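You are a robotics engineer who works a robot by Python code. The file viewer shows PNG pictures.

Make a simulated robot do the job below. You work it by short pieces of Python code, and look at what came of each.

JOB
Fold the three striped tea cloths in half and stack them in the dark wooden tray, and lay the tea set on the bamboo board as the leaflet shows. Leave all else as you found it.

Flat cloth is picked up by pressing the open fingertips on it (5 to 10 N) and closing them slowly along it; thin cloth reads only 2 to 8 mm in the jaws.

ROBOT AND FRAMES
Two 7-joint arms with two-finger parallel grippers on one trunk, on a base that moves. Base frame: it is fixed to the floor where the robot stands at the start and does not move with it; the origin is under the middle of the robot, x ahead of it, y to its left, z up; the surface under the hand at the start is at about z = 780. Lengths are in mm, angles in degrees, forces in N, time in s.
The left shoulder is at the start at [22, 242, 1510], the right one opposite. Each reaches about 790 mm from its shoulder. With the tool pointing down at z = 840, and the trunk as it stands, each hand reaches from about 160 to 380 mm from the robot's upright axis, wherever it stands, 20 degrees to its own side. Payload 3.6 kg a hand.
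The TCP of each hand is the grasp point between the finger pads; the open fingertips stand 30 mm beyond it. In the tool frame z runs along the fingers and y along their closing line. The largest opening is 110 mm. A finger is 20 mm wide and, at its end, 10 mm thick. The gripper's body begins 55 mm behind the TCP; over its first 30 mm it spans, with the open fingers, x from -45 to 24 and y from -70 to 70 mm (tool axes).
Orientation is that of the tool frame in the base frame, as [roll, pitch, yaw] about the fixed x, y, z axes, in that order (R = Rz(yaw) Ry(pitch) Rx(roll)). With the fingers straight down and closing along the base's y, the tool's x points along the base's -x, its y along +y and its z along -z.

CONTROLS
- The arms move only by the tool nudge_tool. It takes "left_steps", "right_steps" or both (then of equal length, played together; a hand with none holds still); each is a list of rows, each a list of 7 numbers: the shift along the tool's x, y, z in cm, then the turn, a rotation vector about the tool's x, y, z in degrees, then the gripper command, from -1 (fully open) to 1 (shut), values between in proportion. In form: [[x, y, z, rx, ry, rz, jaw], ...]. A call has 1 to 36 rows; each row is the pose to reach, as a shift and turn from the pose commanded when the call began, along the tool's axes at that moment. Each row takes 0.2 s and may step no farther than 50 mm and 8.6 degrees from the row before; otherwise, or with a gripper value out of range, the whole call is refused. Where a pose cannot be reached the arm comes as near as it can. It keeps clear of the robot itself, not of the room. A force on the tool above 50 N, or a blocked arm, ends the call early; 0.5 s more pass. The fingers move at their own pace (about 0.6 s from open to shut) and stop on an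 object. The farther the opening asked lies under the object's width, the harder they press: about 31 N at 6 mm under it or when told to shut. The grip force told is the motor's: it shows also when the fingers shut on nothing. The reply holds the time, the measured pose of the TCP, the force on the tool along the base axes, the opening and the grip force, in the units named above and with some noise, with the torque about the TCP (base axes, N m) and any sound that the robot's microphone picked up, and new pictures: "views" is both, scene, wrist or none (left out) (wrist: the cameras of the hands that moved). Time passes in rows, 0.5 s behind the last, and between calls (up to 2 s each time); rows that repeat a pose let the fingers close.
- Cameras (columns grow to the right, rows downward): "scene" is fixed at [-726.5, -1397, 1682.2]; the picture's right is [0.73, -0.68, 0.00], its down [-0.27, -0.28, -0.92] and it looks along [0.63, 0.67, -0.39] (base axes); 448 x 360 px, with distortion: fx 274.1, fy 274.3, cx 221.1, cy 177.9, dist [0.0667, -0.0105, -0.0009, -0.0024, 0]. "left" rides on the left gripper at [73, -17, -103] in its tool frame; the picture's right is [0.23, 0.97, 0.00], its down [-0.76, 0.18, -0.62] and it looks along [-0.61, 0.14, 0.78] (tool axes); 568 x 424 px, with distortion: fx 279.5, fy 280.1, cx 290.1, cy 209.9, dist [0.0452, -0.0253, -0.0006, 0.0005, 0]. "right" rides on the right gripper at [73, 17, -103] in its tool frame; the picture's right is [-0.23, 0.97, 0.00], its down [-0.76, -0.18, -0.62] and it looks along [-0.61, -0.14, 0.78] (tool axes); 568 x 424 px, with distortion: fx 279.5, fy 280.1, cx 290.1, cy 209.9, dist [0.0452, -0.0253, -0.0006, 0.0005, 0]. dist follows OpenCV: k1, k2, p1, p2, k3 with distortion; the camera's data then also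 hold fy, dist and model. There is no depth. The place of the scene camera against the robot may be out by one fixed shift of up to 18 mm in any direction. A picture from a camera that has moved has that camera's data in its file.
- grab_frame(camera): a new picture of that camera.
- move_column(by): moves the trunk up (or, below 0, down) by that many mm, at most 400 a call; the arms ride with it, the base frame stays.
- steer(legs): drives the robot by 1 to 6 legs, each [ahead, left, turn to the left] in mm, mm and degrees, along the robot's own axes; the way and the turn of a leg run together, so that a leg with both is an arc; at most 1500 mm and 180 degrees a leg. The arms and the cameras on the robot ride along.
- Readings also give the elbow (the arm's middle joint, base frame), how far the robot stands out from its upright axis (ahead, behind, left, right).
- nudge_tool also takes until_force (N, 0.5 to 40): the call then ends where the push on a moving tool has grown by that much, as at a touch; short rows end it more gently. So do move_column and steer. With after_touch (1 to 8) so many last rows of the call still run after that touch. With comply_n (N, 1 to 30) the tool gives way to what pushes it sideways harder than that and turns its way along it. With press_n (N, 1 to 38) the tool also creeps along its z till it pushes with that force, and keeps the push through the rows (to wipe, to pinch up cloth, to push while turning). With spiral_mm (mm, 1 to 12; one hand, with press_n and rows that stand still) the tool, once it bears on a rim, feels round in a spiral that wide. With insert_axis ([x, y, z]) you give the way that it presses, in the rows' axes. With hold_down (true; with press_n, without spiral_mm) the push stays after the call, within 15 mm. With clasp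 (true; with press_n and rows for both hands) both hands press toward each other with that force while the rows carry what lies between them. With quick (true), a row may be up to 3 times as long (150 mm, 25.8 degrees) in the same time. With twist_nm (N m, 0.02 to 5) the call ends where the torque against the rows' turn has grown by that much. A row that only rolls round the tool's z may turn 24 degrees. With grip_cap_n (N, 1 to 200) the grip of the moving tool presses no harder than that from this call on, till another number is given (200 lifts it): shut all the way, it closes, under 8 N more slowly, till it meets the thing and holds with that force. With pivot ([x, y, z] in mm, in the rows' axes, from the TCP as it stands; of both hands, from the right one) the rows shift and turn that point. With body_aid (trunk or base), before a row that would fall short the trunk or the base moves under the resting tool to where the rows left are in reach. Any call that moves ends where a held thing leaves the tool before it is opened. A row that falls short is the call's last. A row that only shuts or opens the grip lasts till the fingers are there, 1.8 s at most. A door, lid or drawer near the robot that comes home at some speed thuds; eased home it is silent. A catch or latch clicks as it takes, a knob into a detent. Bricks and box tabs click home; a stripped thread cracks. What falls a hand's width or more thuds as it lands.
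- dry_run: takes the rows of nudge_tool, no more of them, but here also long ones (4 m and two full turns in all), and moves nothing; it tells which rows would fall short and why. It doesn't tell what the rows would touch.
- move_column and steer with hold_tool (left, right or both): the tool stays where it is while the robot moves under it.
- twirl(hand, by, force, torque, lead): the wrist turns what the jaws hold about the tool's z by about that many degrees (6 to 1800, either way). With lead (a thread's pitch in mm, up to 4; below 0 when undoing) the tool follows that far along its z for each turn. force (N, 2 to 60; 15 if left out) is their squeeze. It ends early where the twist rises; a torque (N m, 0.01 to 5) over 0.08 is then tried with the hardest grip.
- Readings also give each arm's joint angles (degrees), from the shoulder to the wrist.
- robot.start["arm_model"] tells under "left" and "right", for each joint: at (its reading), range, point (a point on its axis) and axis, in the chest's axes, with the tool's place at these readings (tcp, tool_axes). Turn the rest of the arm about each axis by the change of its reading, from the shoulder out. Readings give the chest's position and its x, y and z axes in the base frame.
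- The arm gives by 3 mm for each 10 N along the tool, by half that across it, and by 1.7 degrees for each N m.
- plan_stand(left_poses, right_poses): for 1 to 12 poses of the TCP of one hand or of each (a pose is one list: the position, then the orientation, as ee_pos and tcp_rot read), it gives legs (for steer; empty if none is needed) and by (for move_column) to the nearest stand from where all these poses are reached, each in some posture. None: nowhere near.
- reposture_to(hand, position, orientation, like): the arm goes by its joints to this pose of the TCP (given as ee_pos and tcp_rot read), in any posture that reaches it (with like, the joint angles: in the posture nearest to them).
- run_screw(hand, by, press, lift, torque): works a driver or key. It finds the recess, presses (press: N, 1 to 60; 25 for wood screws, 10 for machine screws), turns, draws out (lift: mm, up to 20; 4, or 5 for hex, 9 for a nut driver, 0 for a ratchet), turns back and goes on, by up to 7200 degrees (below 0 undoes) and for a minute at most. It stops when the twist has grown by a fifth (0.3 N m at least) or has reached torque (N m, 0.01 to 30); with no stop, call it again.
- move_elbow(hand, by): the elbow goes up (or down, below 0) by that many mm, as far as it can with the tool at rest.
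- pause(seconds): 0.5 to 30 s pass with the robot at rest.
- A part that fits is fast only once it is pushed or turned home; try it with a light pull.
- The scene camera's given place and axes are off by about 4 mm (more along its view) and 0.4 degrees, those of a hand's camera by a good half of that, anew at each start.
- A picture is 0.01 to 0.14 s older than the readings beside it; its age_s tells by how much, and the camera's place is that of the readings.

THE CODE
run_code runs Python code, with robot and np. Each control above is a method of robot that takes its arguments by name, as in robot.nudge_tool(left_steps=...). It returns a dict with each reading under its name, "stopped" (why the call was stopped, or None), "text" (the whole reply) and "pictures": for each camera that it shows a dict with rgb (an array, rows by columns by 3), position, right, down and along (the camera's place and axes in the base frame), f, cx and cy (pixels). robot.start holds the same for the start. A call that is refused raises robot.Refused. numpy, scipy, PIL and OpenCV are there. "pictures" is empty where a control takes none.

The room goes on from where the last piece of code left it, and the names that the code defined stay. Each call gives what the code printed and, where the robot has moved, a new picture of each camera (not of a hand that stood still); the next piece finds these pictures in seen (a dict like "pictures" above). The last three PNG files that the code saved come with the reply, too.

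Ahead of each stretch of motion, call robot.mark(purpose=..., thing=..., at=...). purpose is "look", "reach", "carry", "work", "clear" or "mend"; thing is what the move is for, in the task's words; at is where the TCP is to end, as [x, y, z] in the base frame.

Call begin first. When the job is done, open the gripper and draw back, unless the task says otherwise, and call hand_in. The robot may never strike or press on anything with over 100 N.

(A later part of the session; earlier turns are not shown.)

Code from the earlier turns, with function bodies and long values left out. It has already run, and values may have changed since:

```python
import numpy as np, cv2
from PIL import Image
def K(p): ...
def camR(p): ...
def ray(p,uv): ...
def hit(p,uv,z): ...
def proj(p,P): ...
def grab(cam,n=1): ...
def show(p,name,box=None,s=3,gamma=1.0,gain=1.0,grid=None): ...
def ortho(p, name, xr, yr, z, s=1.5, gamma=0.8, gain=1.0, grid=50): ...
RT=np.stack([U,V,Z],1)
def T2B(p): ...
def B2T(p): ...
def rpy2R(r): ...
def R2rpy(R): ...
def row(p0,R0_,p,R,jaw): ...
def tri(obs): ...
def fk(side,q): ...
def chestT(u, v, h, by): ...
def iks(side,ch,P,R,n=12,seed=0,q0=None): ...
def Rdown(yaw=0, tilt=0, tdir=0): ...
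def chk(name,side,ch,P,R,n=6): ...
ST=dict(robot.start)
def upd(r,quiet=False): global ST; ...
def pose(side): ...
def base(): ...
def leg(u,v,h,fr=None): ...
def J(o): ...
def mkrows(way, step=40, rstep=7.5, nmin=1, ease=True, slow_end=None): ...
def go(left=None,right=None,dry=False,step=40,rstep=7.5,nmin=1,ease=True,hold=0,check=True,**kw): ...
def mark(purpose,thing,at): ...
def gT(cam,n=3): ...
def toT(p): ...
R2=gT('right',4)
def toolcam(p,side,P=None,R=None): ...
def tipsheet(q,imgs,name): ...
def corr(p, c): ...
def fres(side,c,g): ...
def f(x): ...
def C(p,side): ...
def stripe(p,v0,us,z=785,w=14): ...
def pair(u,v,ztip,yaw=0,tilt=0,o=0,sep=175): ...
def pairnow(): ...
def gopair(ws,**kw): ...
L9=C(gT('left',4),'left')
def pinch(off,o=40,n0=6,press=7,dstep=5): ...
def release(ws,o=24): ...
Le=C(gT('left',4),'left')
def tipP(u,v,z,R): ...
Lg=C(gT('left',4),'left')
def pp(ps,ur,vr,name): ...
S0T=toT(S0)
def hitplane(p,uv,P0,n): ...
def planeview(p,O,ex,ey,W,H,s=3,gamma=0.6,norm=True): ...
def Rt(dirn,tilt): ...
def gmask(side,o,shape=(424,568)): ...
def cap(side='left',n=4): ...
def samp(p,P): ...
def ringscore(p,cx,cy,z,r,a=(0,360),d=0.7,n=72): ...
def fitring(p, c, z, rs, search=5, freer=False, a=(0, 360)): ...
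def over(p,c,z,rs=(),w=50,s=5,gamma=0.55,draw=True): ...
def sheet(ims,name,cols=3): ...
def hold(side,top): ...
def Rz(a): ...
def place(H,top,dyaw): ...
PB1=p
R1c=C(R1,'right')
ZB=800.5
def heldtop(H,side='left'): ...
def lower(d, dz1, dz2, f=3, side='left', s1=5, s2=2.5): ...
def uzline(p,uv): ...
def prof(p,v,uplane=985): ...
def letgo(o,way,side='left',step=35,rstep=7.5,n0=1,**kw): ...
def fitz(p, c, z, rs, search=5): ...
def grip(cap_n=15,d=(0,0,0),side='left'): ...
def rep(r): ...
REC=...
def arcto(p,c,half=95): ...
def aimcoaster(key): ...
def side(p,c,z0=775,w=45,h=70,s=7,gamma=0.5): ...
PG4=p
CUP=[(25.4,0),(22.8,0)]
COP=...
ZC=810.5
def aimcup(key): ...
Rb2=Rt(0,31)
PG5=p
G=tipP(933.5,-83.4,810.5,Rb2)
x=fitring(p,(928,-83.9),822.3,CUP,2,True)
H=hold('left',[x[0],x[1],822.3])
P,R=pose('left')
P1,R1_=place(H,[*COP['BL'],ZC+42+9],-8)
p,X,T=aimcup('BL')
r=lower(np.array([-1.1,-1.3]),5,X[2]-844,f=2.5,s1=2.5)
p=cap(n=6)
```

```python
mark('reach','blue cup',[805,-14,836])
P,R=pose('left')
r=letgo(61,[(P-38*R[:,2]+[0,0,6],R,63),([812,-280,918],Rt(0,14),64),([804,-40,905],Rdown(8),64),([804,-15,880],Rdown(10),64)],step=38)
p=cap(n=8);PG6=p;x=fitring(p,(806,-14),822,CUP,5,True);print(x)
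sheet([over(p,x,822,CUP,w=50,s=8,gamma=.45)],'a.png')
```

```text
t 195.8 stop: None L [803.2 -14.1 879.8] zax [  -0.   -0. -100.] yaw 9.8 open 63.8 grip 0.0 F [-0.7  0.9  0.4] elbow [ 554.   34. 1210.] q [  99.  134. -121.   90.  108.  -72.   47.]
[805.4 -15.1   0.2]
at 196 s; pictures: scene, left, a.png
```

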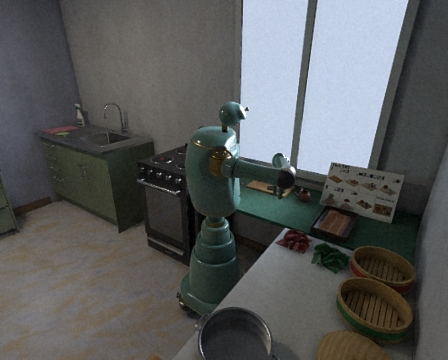

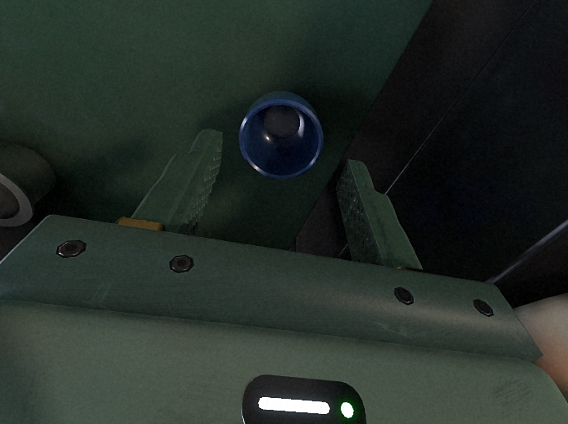

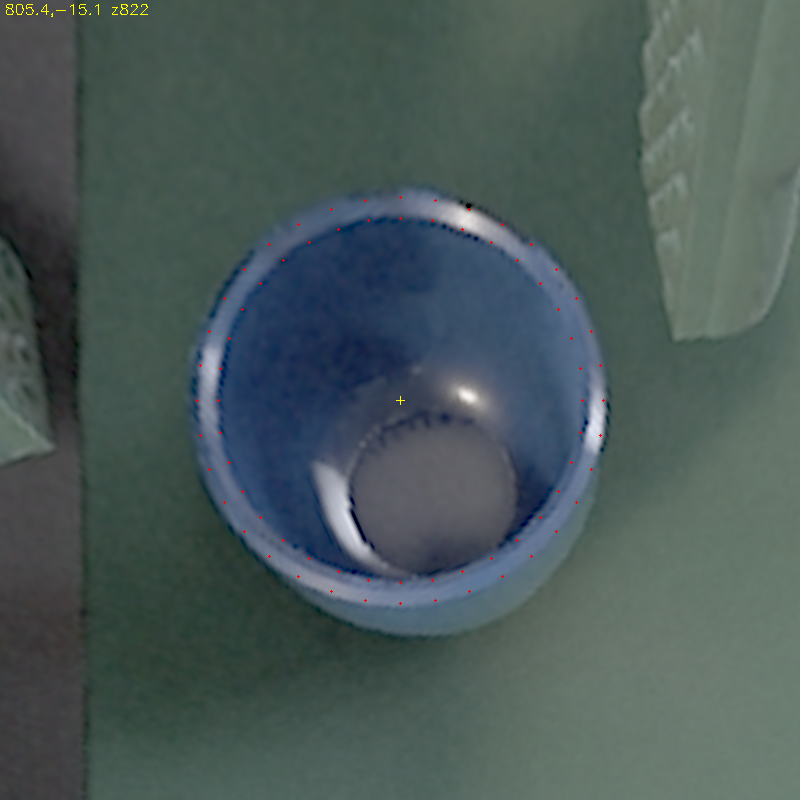

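```python
Rg=Rdown(10)
r=go(left=[([x[0],x[1],856],Rg,63),([x[0],x[1],836],Rg,63)],step=18)
r=grip(10);rep(r)
p=cap(n=8);x=fitring(p,x[:2],822,CUP,2,True);H=hold('left',[x[0],x[1],822]);print('held',x,H['off'])
assert 47<ST['left_opening']<53
mark('carry','blue cup',[769,-523,861])
P,R=pose('left')
P1,R1_=place(H,[*COP['FR'],ZC+42+17],-10)
r=go(left=[(P+[0,-2,40],R,0),([785,-170,900],Rz(-3)@R,0),(P1+[0,40,18],R1_,0),(P1,R1_,0)],step=36)
p,X,T=aimcup('FR')
```

```text
t 196.9 stop: None L [805.4 -15.9 836.5] zax [   0.    0. -100.] yaw 10.4 open 63.8 grip 0.1 F [-0.6  0.6 -0.1] elbow [ 565.   27. 1183.] q [ 106.  132. -129.   85.  104.  -67.   46.]
t 198.2 stop: None L [806.4 -15.9 836.4] zax [   0.    0. -100.] yaw 10.4 open 50.9 grip 8.2 F [-0.4  0.2  0.3] elbow [ 566.   27. 1183.] q [ 106.  132. -129.   85.  104.  -68.   46.]
held [805.5 -15.8   0.3] [ 0.9  0.1 14.4]
t 202.3 stop: None L [ 767.1 -523.5  883.7] zax [   1.    0. -100.] yaw 0.2 open 50.6 grip 8.2 F [-0.3  0.8  0.6] elbow [ 756. -267. 1208.] q [  92.   63. -114.   96.  105.  -74.  115.]
held pred [ 766.3 -523.4  869.3] seen [ 766.8 -523.     0.3] | coaster [ 767.7 -525.5] known [ 768.9 -523.3]
at 202 s; pictures: scene, left, a.png
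```

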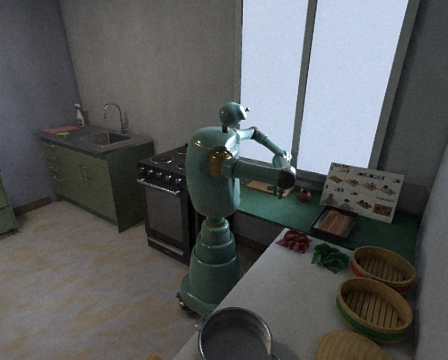

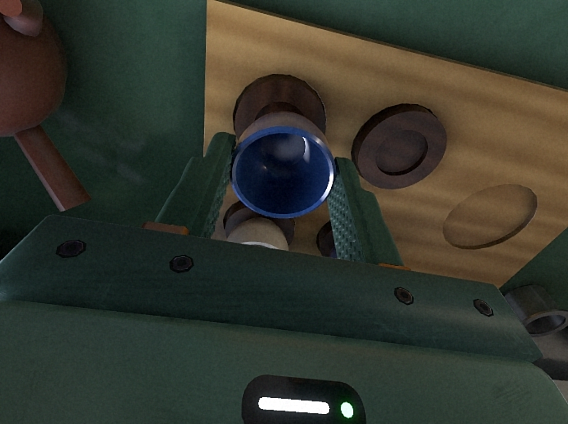

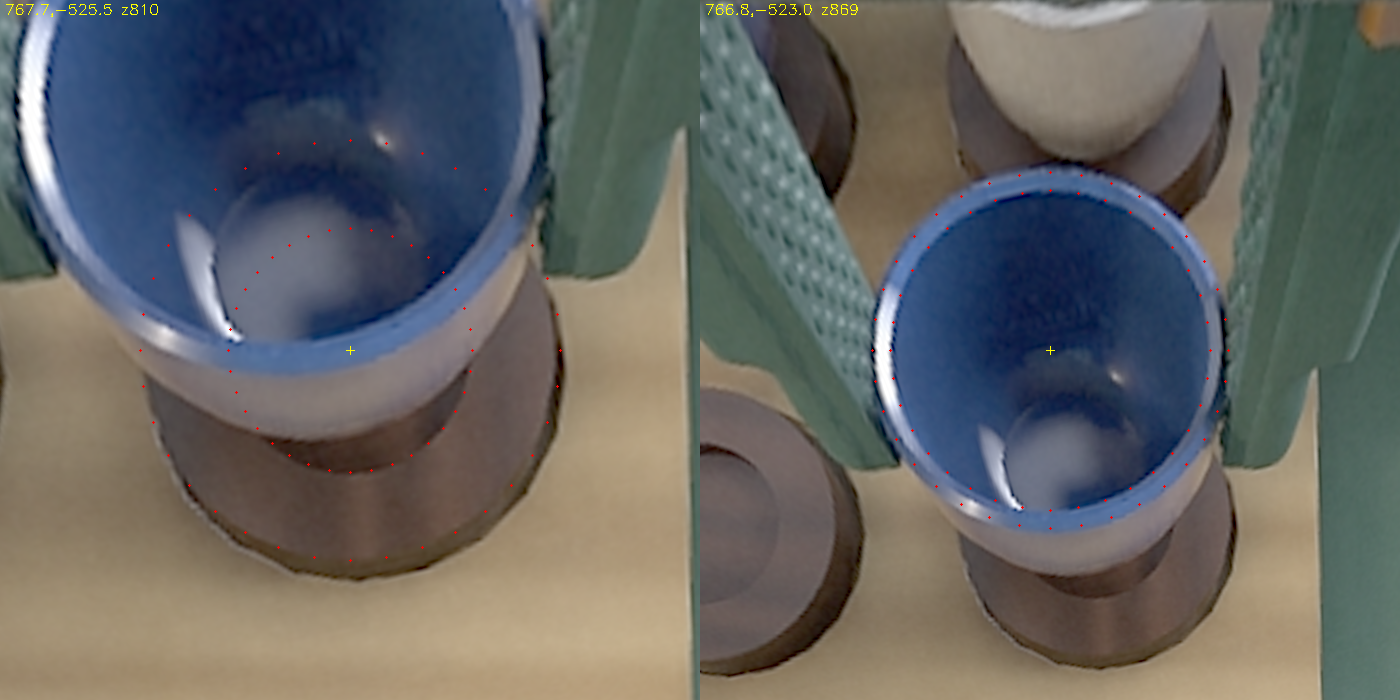

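```python
r=lower(T-(X[:2]+heldtop(H)[:2])/2,12,X[2]-844,f=2.5,s1=6)
print('rim now',heldtop(H))
```

```text
t 204.5 stop: stopped in row 8 (left hand): the force  L [ 768.6 -525.2  861.9] zax [   1.    0. -100.] yaw 0.2 open 50.6 grip 8.3 F [-0.8  0.8  1.2] elbow [ 754. -275. 1198.] q [  89.   62. -113.   93.  104.  -71.  114.]
rim now [ 767.8 -525.   847.5]
at 205 s; pictures: scene, left
```

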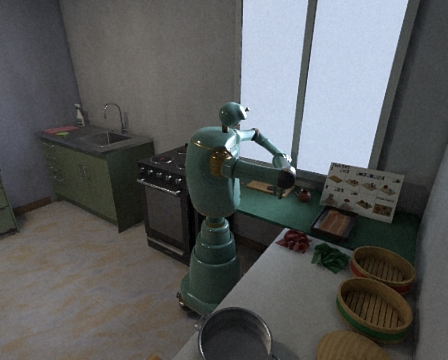

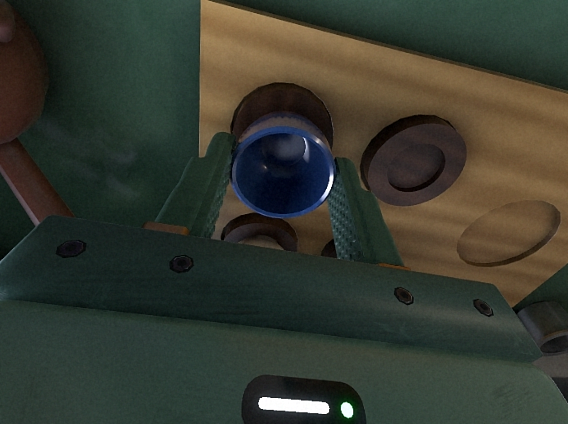

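```python
PT1=cap(n=6)
mark('reach','white cup',[701,-104,836])
P,R=pose('left')
r=letgo(61,[(P+[0,0,38],R,63),([745,-340,912],Rdown(4),64),([703,-125,900],Rdown(10),64),([700,-104,880],Rdown(10),64)],step=38)
p=cap(n=8);PG7=p;x=fitring(p,(701,-104),822,CUP,5,True);print(x)
sheet([over(p,x,822,CUP,w=50,s=8,gamma=.6)],'a.png')
```

```text
t 208.6 stop: None L [ 699.6 -104.3  880.8] zax [  -0.    0. -100.] yaw 9.9 open 63.6 grip 0.0 F [-0.7  0.1  0.3] elbow [ 542.   38. 1267.] q [  82.  136. -123.  123.   89.  -57.   75.]
[ 697.2 -104.1    0.4]
at 209 s; pictures: scene, left, a.png
```

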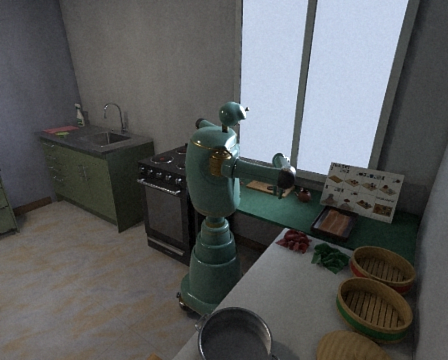

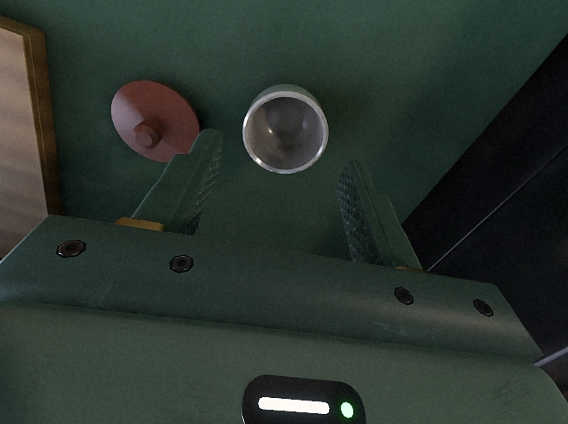

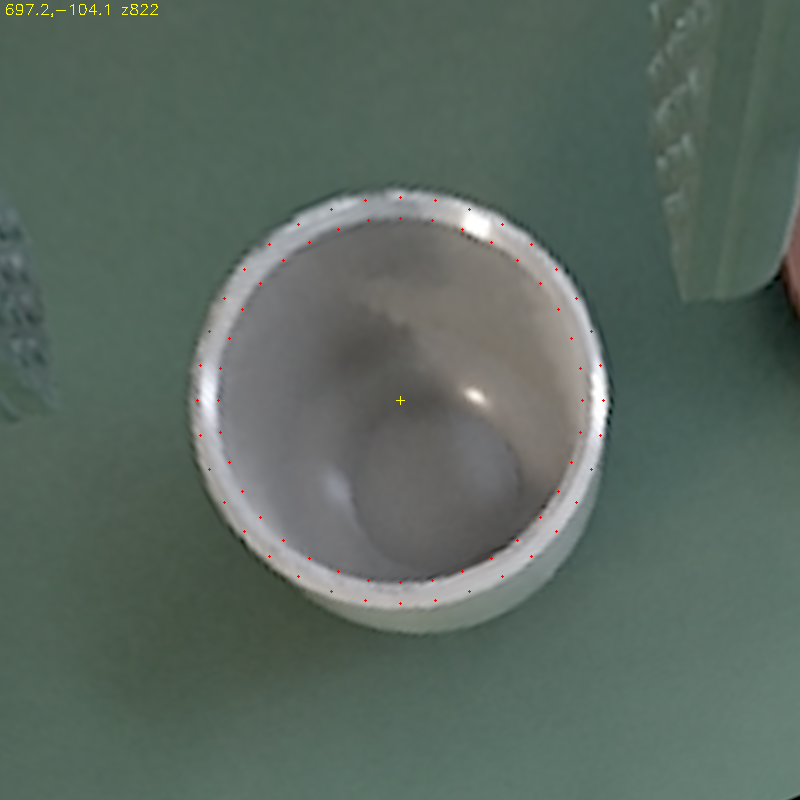

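```python
Rg=Rdown(10)
r=go(left=[([x[0],x[1],856],Rg,63),([x[0],x[1],836],Rg,63)],step=18)
r=grip(10);rep(r)
p=cap(n=8);x=fitring(p,x[:2],822,CUP,2,True);H=hold('left',[x[0],x[1],822]);print('held',x,H['off'])
assert 47<ST['left_opening']<53
COP['FL']=np.array([767.3,-439.3])
mark('carry','white cup',[767,-439,861])
P,R=pose('left')
P1,R1_=place(H,[*COP['FL'],ZC+42+17],0)
r=go(left=[(P+[0,0,45],R,0),([720,-220,902],R,0),(P1+[-6,32,16],R1_,0),(P1,R1_,0)],step=34)
p,X,T=aimcup('FL')
```

```text
t 209.7 stop: None L [ 698.1 -103.9  836.5] zax [  -0.    0. -100.] yaw 9.9 open 63.6 grip 0.0 F [-0.5  0.5  0.5] elbow [ 570.   28. 1251.] q [  84.  130. -133.  117.   81.  -48.   77.]
t 211.0 stop: None L [ 697.5 -104.6  836.7] zax [  -0.    0. -100.] yaw 9.9 open 50.2 grip 7.5 F [-1.   0.2  1.5] elbow [ 571.   28. 1251.] q [  84.  130. -133.  118.   81.  -48.   77.]
held [ 697.  -104.3    0.4] [ 0.4  0.3 14.7]
t 214.3 stop: None L [ 769.1 -438.6  885.5] zax [  -0.   -0. -100.] yaw 10.1 open 50.2 grip 8.0 F [-0.5  0.8  0. ] elbow [ 745. -179. 1203.] q [  80.   79. -102.  107.  100.  -76.  122.]
held pred [ 768.6 -438.4  870.8] seen [ 768.5 -438.5    0.3] | coaster [ 768.1 -440. ] known [ 767.3 -439.3]
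at 214 s; pictures: scene, left, a.png
```

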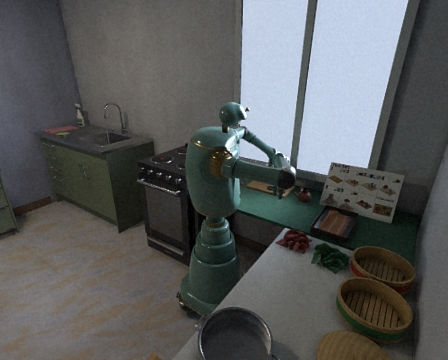

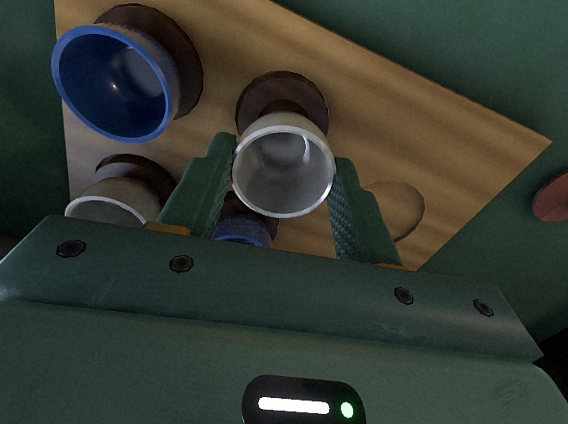

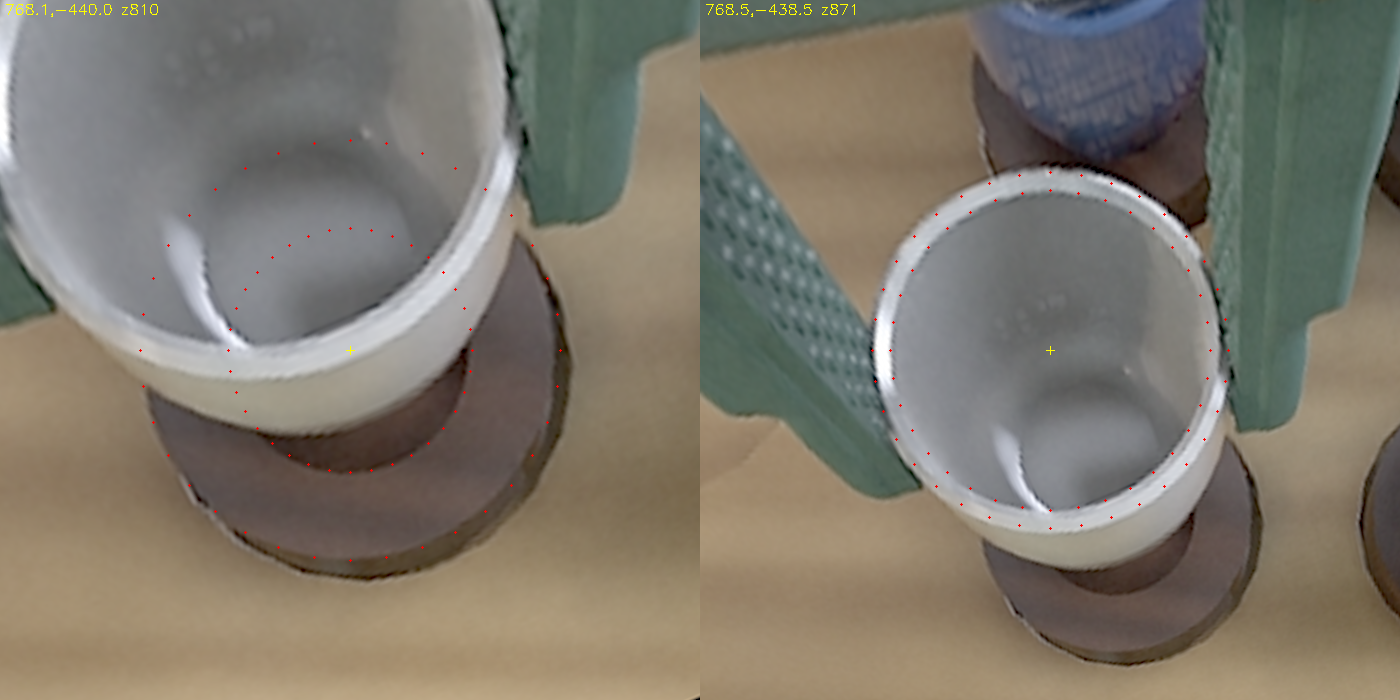

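```python
r=lower(T-X[:2],13,X[2]-844,f=2.5,s1=6.5)
print('rim now',heldtop(H))
for z in (845,850,855):
    print(z,[fitring(q,(764+(850-z)*k[0],-692+(850-z)*k[1]),z,[(29,0)],9,True) for q,k in ((Lg,(1,-.7)),(PB1,(.35,-1.5)),(C(R2,'right'),(1.3,-2)))])
ims=[ortho(q,None,(690,890),(-780,-580),850,2.5,0.55) for q in (Lg,PB1,C(R2,'right'),R1c,S0T,PT1)]
sheet(ims,'a.png')
sheet([side(q,(764,-692),775,100,100,4) for q in (Lg,PB1,C(R2,'right'),S0T,L9,Le)],'b.png',2)
```

```text
t 216.5 stop: stopped in row 8 (left hand): the force  L [ 768.7 -440.   862.6] zax [   0.    0. -100.] yaw 10.1 open 50.2 grip 7.4 F [-0.7  0.   0. ] elbow [ 746. -189. 1195.] q [  78.   77. -102.  105.   97.  -73.  122.]
rim now [ 768.3 -439.7  847.9]
845 [array([ 776.4, -702.8,   -0.3]), array([ 765.1, -702.6,   -0.3]), array([ 774.6, -705.7,   -2.4])]
850 [array([ 770.9, -698. ,    0.1]), array([ 763.3, -694.6,   -1.4]), array([ 765.4, -699.3,   -6.4])]
855 [array([ 768.3, -697.2,    0.2]), array([ 760.2, -688.8,   -0.1]), array([ 758.6, -689.2,   -6.8])]
at 217 s; pictures: scene, left, a.png, b.png
```

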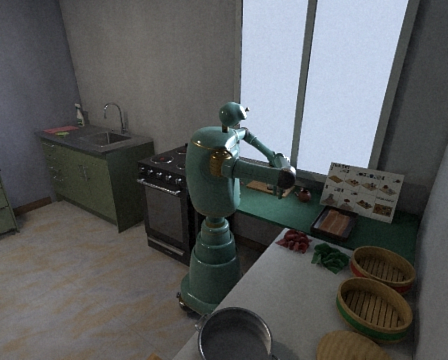

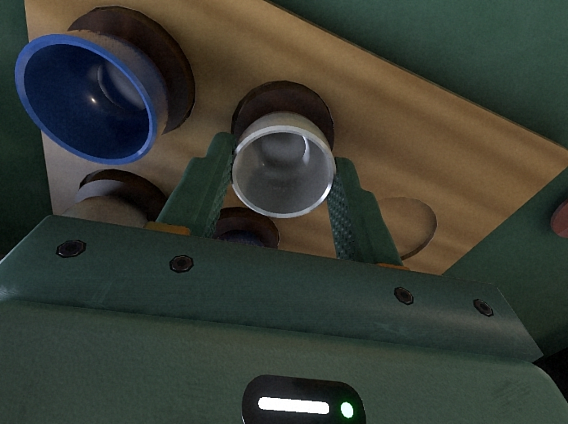

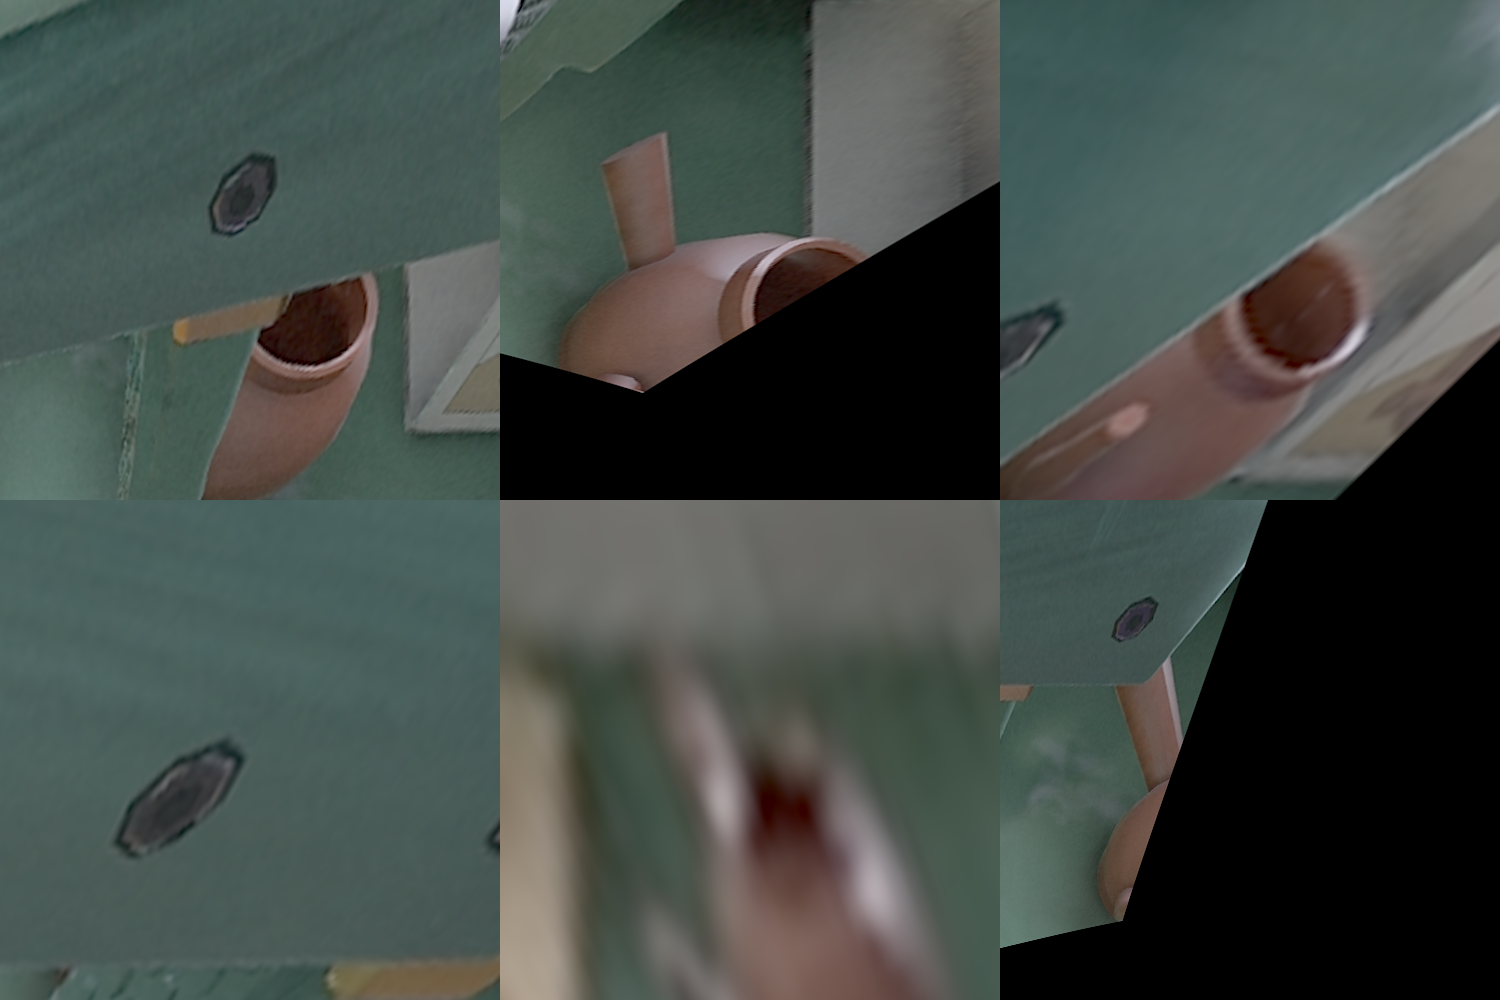

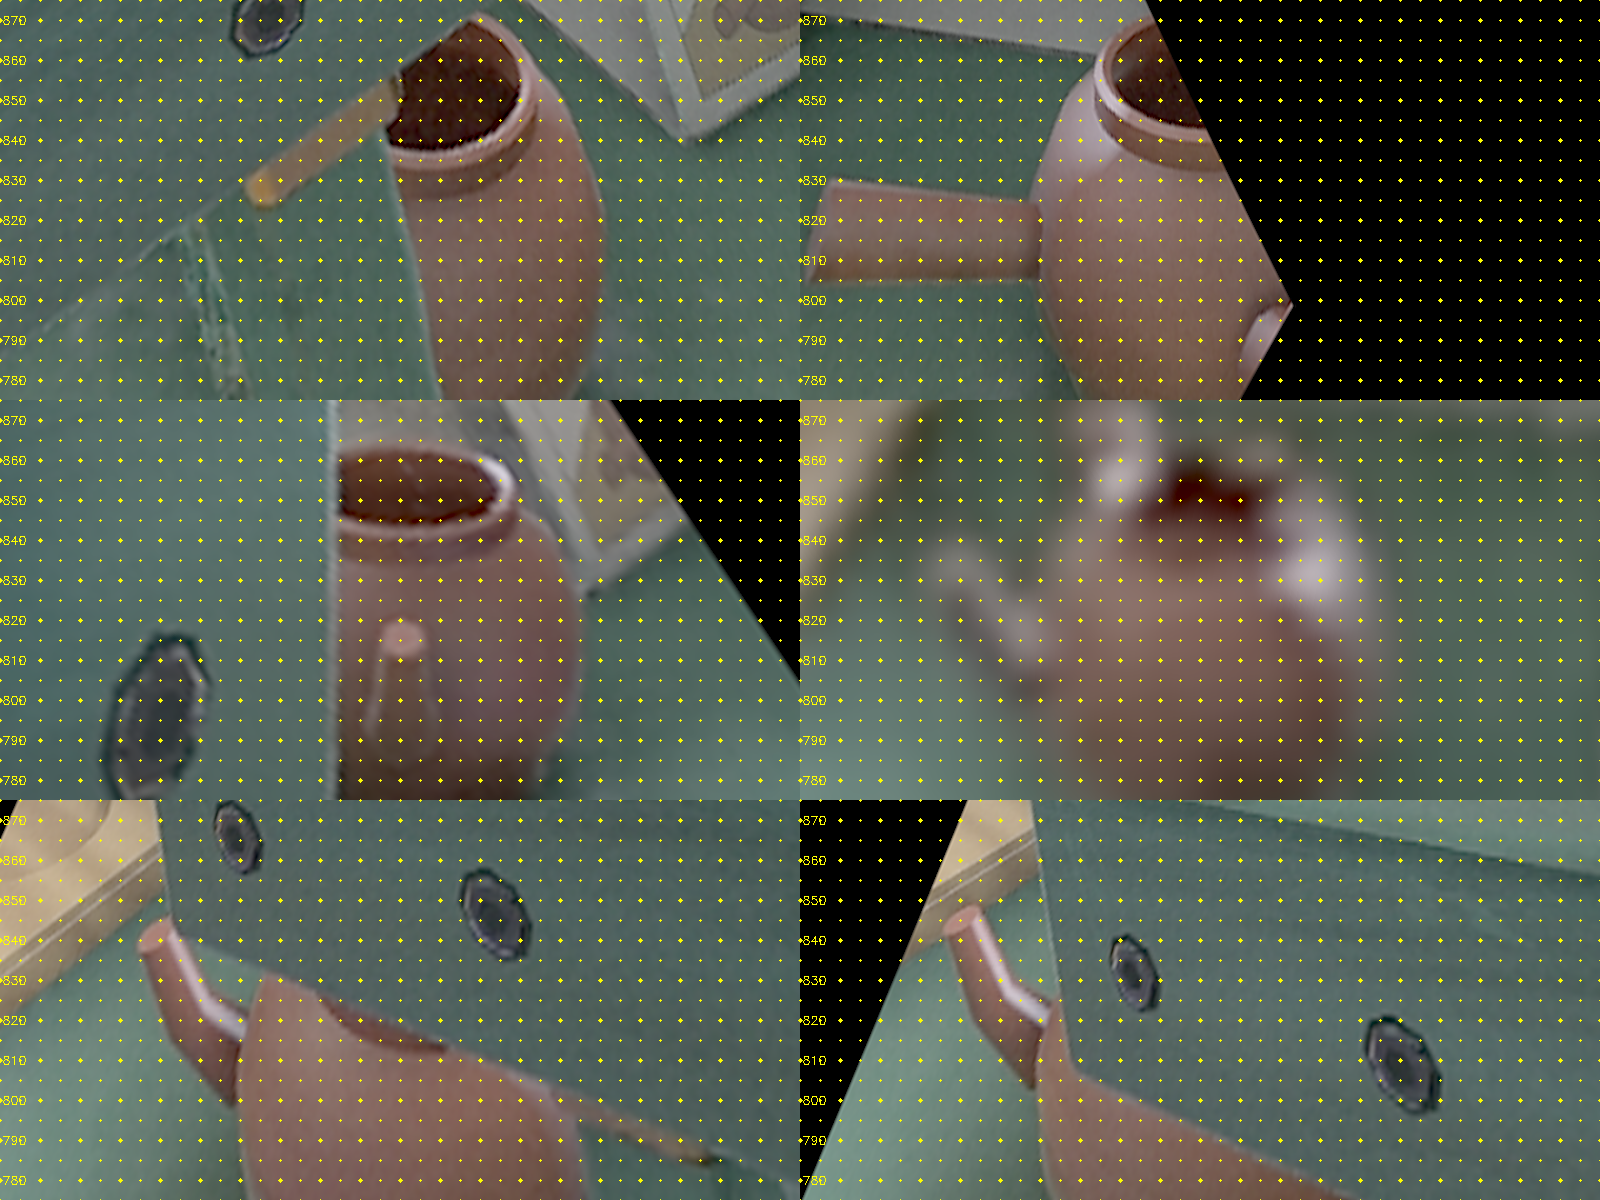

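```python
P,R=pose('left')
way=[(P+[0,0,40],R,63),([760,-570,935],Rdown(-45),90),([765,-690,935],Rdown(-105),108),([765,-698,925],Rdown(-110),108)]
go(left=way+[([765,-698,833],Rdown(-110),108)],dry=True)
ch=(B2T(ST['chest position']),RT.T@np.array(ST['chest axes']).T)
chk('pick','left',ch,[765,-698,833],Rdown(-110));chk('place','left',ch,[814,-326,848],Rdown(45))
mark('reach','teapot',[765,-698,833])
r=letgo(61,way,step=38,rstep=7.8)
p=cap(n=8);PT2=p
ortho(p,'a.png',(660,900),(-820,-580),830,5,0.55,grid=20)
for z in (850,855,860): print(z,fitring(p,(765,-698),z,[(26,0),(23,0)],8,True))
```

```text
DRY 28 rows: every row is in reach
pick left 3 q [  57.   12.  -16.   40.   54. -107.  -14.] elbow [ 618. -451. 1058.] elbow z 1058 1065
place left 4 q [  36.   -1.   68.  102.   25. -141.   84.] elbow [ 541. -390.  965.] elbow z 937 984
t 222.4 stop: None L [ 765.4 -698.1  924.8] zax [  -0.    0. -100.] yaw -109.9 open 106.1 grip 0.1 F [-0.7  0.2 -0.1] elbow [ 703. -420. 1164.] q [ 82.  33. -84.  56. 111. -98.   3.]
850 [ 763.8 -697.8    0.2]
855 [ 764.1 -695.8   -0.5]
860 [ 764.1 -695.3    0.1]
at 222 s; pictures: scene, left, a.png
```

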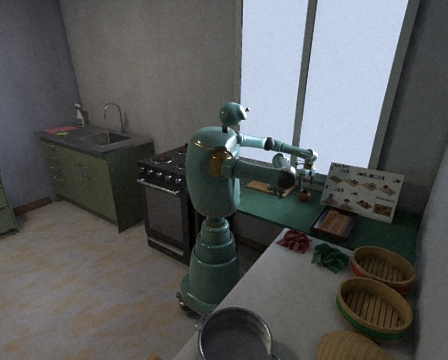

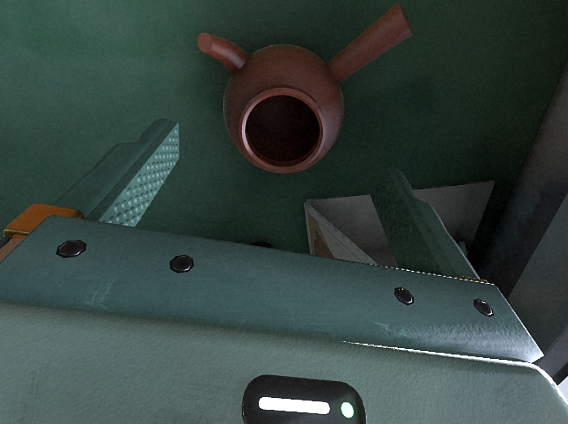

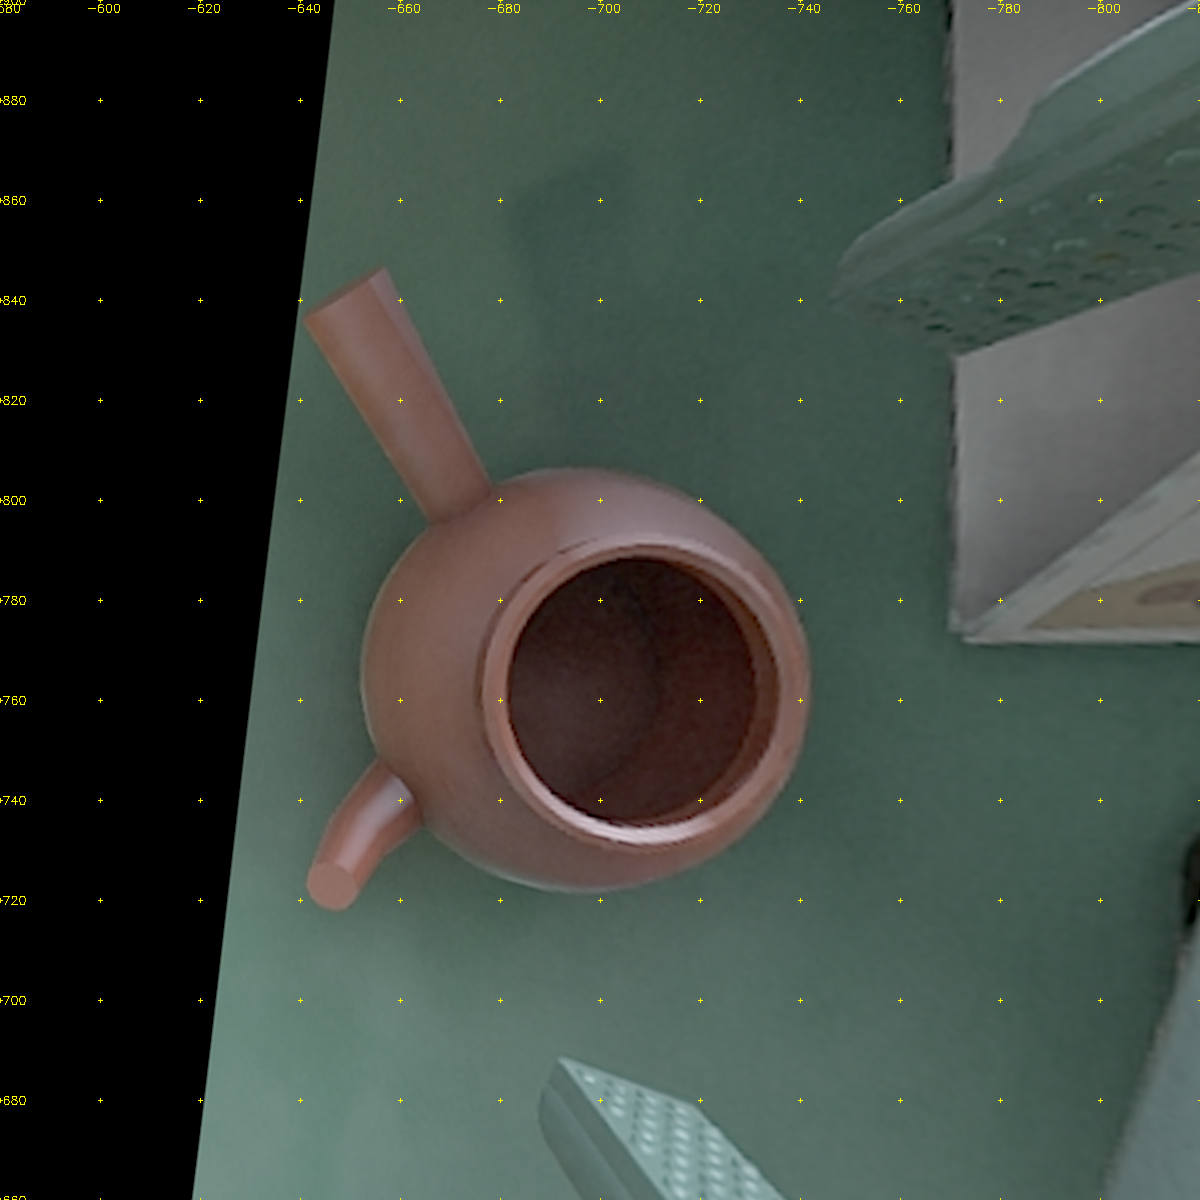

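```python
Rg=Rdown(-100)
r=go(left=[([764,-696.5,880],Rg,110),([764,-696.5,832],Rg,110)],step=20)
p=cap(n=8);PT3=p
RIM=[(26.2,0),(23.2,0)]
np.set_printoptions(precision=2)
for z in (850,853,856): print(z,fitring(PT2,(764,-696.5),z,RIM,3,True),fitring(p,(764,-696.5),z,RIM,5,True))
np.set_printoptions(precision=1)
ortho(p,'a.png',(680,880),(-780,-600),825,5,0.55,grid=20)
show(p,'b.png',(100,0,480,280),4,0.6,grid=20)
```

```text
t 224.0 stop: None L [ 764.1 -696.4  831.7] zax [  -0.   -0. -100.] yaw -100.2 open 109.2 grip 0.3 F [-0.7  0.6  0. ] elbow [ 674. -437. 1118.] q [ 73.  26. -84.  42. 104. -85.   1.]
850 [ 763.79 -697.83   -0.02] [ 763.21 -698.38    0.61]
853 [ 764.01 -696.59   -0.44] [ 763.24 -695.63   -0.31]
856 [ 763.86 -697.04    0.5 ] [ 763.08 -694.06   -0.2 ]
at 224 s; pictures: scene, left, a.png, b.png
```

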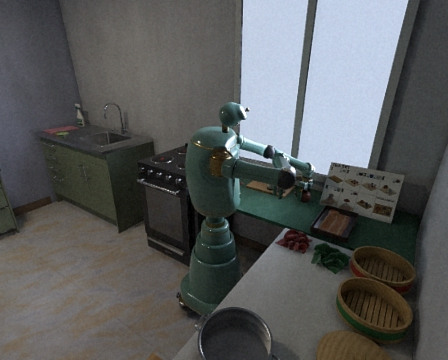

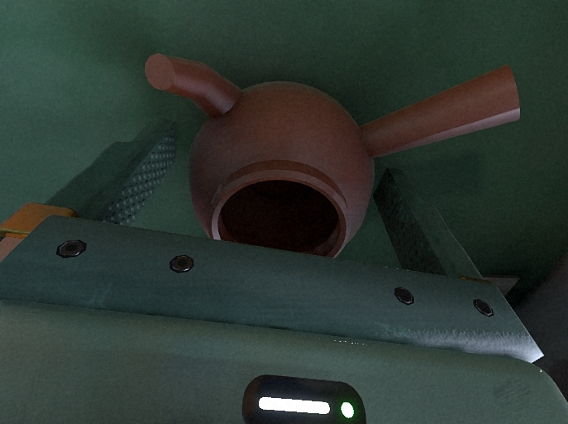

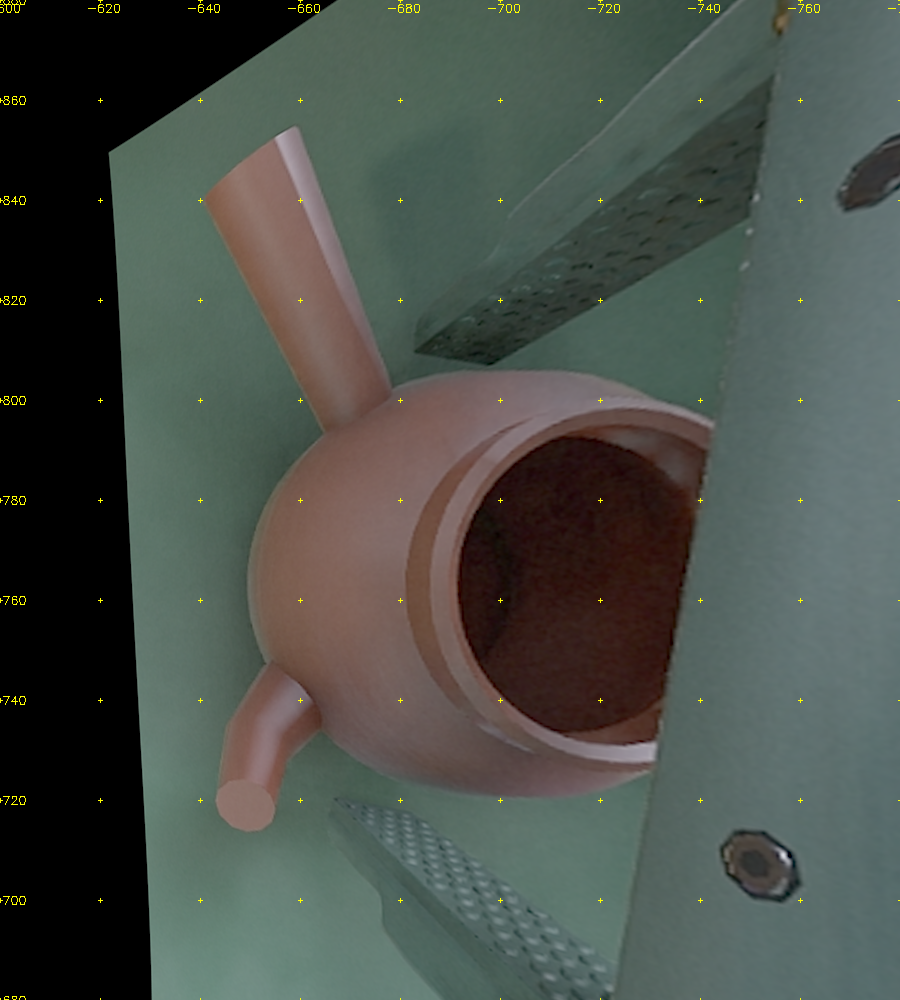

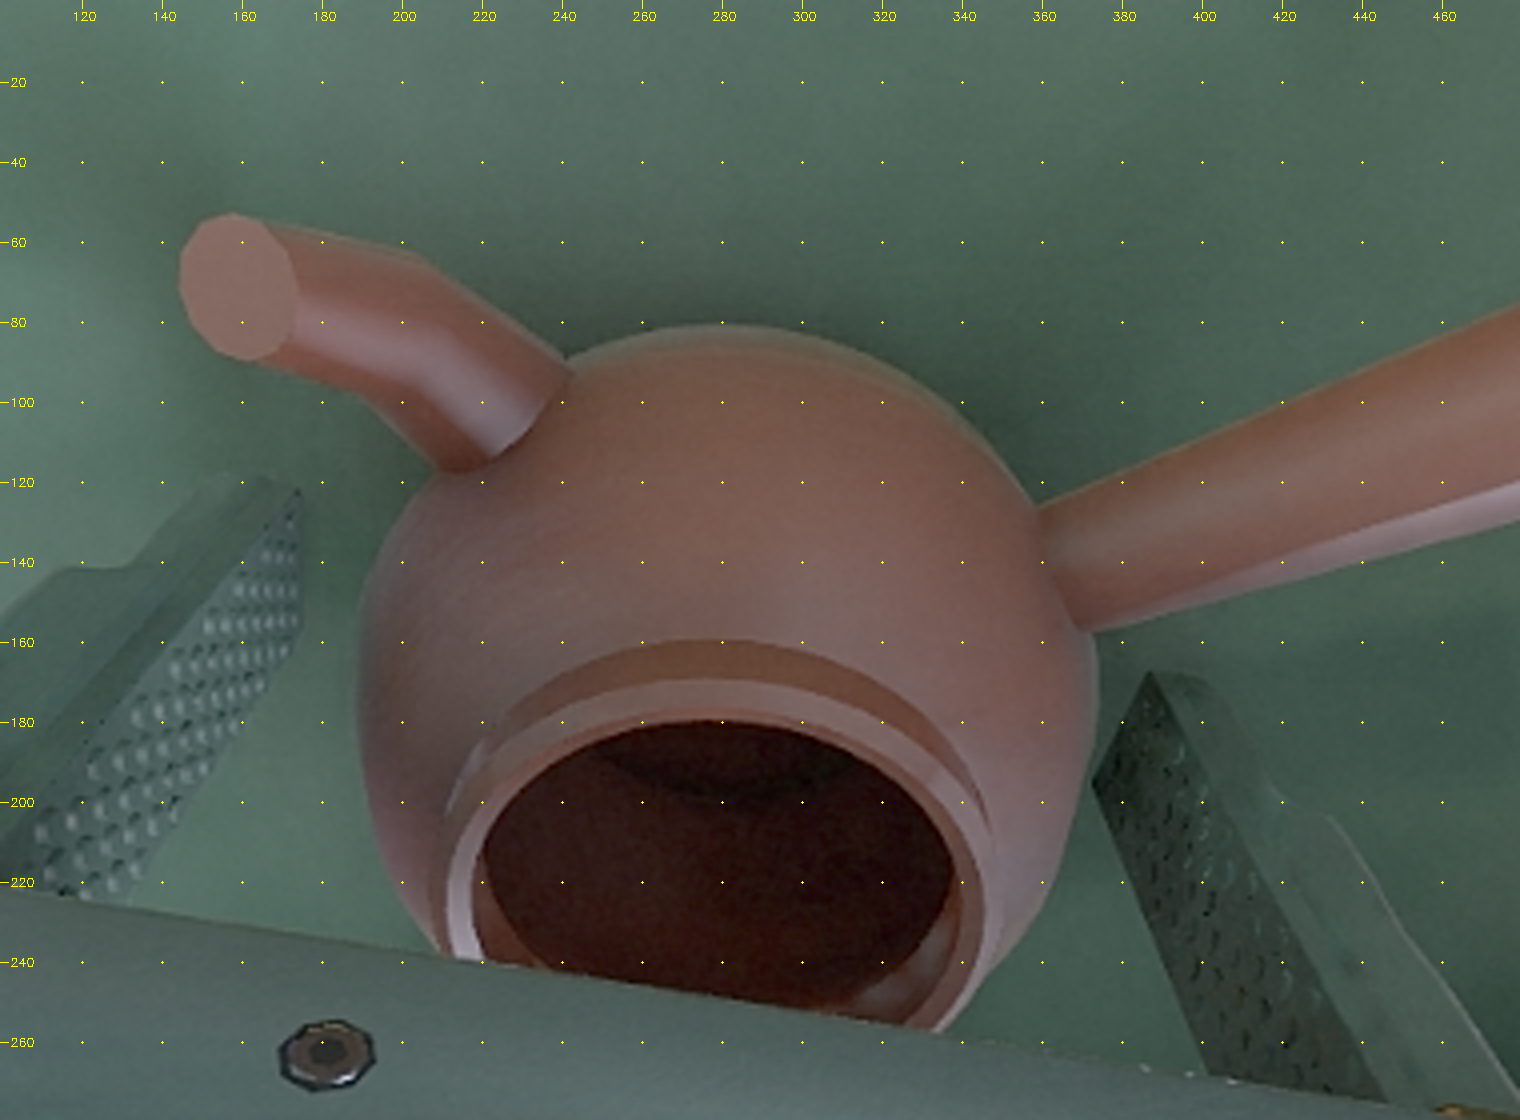

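```python
sp,e=tri([(PT2,(205,42)),(PT3,(159.3,71.2))]);hd,e2=tri([(PT2,(405.5,20)),(PT3,(517,93))])
c=np.array([763.6,-697.1]);print(sp,e,np.degrees(np.arctan2(*(sp[:2]-c)[::-1])),hd,e2,np.degrees(np.arctan2(*(hd[:2]-c)[::-1])))
r=grip(25,(-0.5,0,0));rep(r)
p=cap(n=8);PT4=p;x=fitring(p,c,851.5,RIM,3,True);H=hold('left',[x[0],x[1],851.5]);print('held',x,H['off'])
F0=B2T(ST['left_ft_force'])
```

```text
[ 726.4 -644.6  842.4] [0.3, 0.3] 125.32637199815665 [ 840.  -647.9  836. ] [0.9, 0.9] 32.816818691908054
t 225.2 stop: None L [ 764.  -698.1  831.6] zax [  -0.   -0. -100.] yaw -100.1 open 89.0 grip 25.2 F [-0.6  1.   0. ] elbow [ 671. -441. 1118.] q [ 73.  25. -84.  41. 104. -85.   0.]
held [ 763.3 -696.8   -0.6] [  1.1  -1.  -19.9]
at 225 s; pictures: scene, left
```

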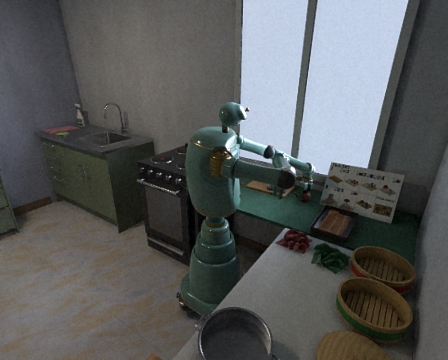

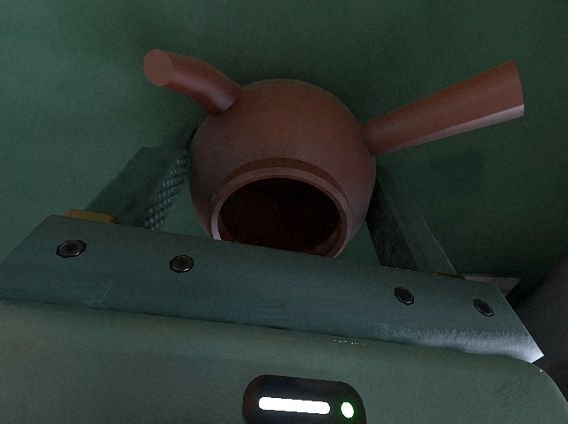

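```python
REC['POT']=fitring(PG4,(815,-326),ZB,[(37.5,0,(-100,100))],6);print(REC['POT'],fitring(PT1,(815,-326),ZB,[(37.5,0)],6,True))
POT=fitring(PT1,(815,-326),ZB,[(37.5,0)],6)
mark('carry','teapot',[815,-326,846])
P,R=pose('left')
P1,R1_=place(H,[*POT,ZB+69.5+28],146.3)
way=[(P+[0,0,45],R,0),(P+[2,25,100],Rz(14)@R,0),([790,-510,938],Rz(78)@R,0),(P1+[-2,-14,46],Rz(140)@R,0),(P1,R1_,0)]
go(left=way,dry=True,step=34,rstep=7.5)
```

```text
[ 814.9 -329.4] [ 811.4 -333.    -0.8]
DRY 25 rows: every row is in reach
at 225 s; pictures: scene
```

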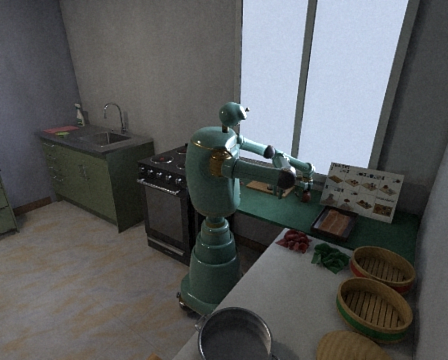

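```python
POT=np.array([814.4,-329.])
P1,R1_=place(H,[*POT,ZB+69.5+28],146.3)
way=[(P+[0,0,45],R,0),(P+[2,25,100],Rz(14)@R,0),([790,-510,938],Rz(78)@R,0),(P1+[-2,-14,46],Rz(140)@R,0),(P1,R1_,0)]
r=go(left=way,step=34,rstep=7.5)
p=cap(n=8);PT5=p;ht=heldtop(H);x=fitring(p,ht[:2],ht[2],RIM,3,True)
T=fitring(p,POT,ZB,[(37.5,0,arcto(p,POT,60))],4);print(ht,x,T,fitring(p,POT,ZB,[(37.5,0,arcto(p,POT,60))],4,True))
sheet([over(p,T,ZB,[(37.5,0)],w=60,s=6),over(p,x,ht[2],RIM,w=60,s=6)],'a.png')
d=np.abs(PT4['rgb']/PT4['rgb'].mean()-p['rgb']/p['rgb'].mean())
Image.fromarray(np.vstack([(np.clip(q['rgb'][:270]/255,0,1)**.6*255).astype(np.uint8) for q in (PT4,p)])).resize((1136,1080)).save('b.png')
```

```text
t 230.7 stop: None L [ 813.8 -326.7  877.4] zax [   1.   -0. -100.] yaw 46.1 open 89.0 grip 25.3 F [-1.2  0.3 -1.4] elbow [ 716. -103. 1226.] q [  74.   95. -101.  106.  100.  -67.  138.]
[ 813.7 -328.2  897.3] [ 814.7 -324.8    0.6] [ 814.2 -330.1] [ 813.6 -331.    -0.9]
at 231 s; pictures: scene, left, a.png, b.png
```

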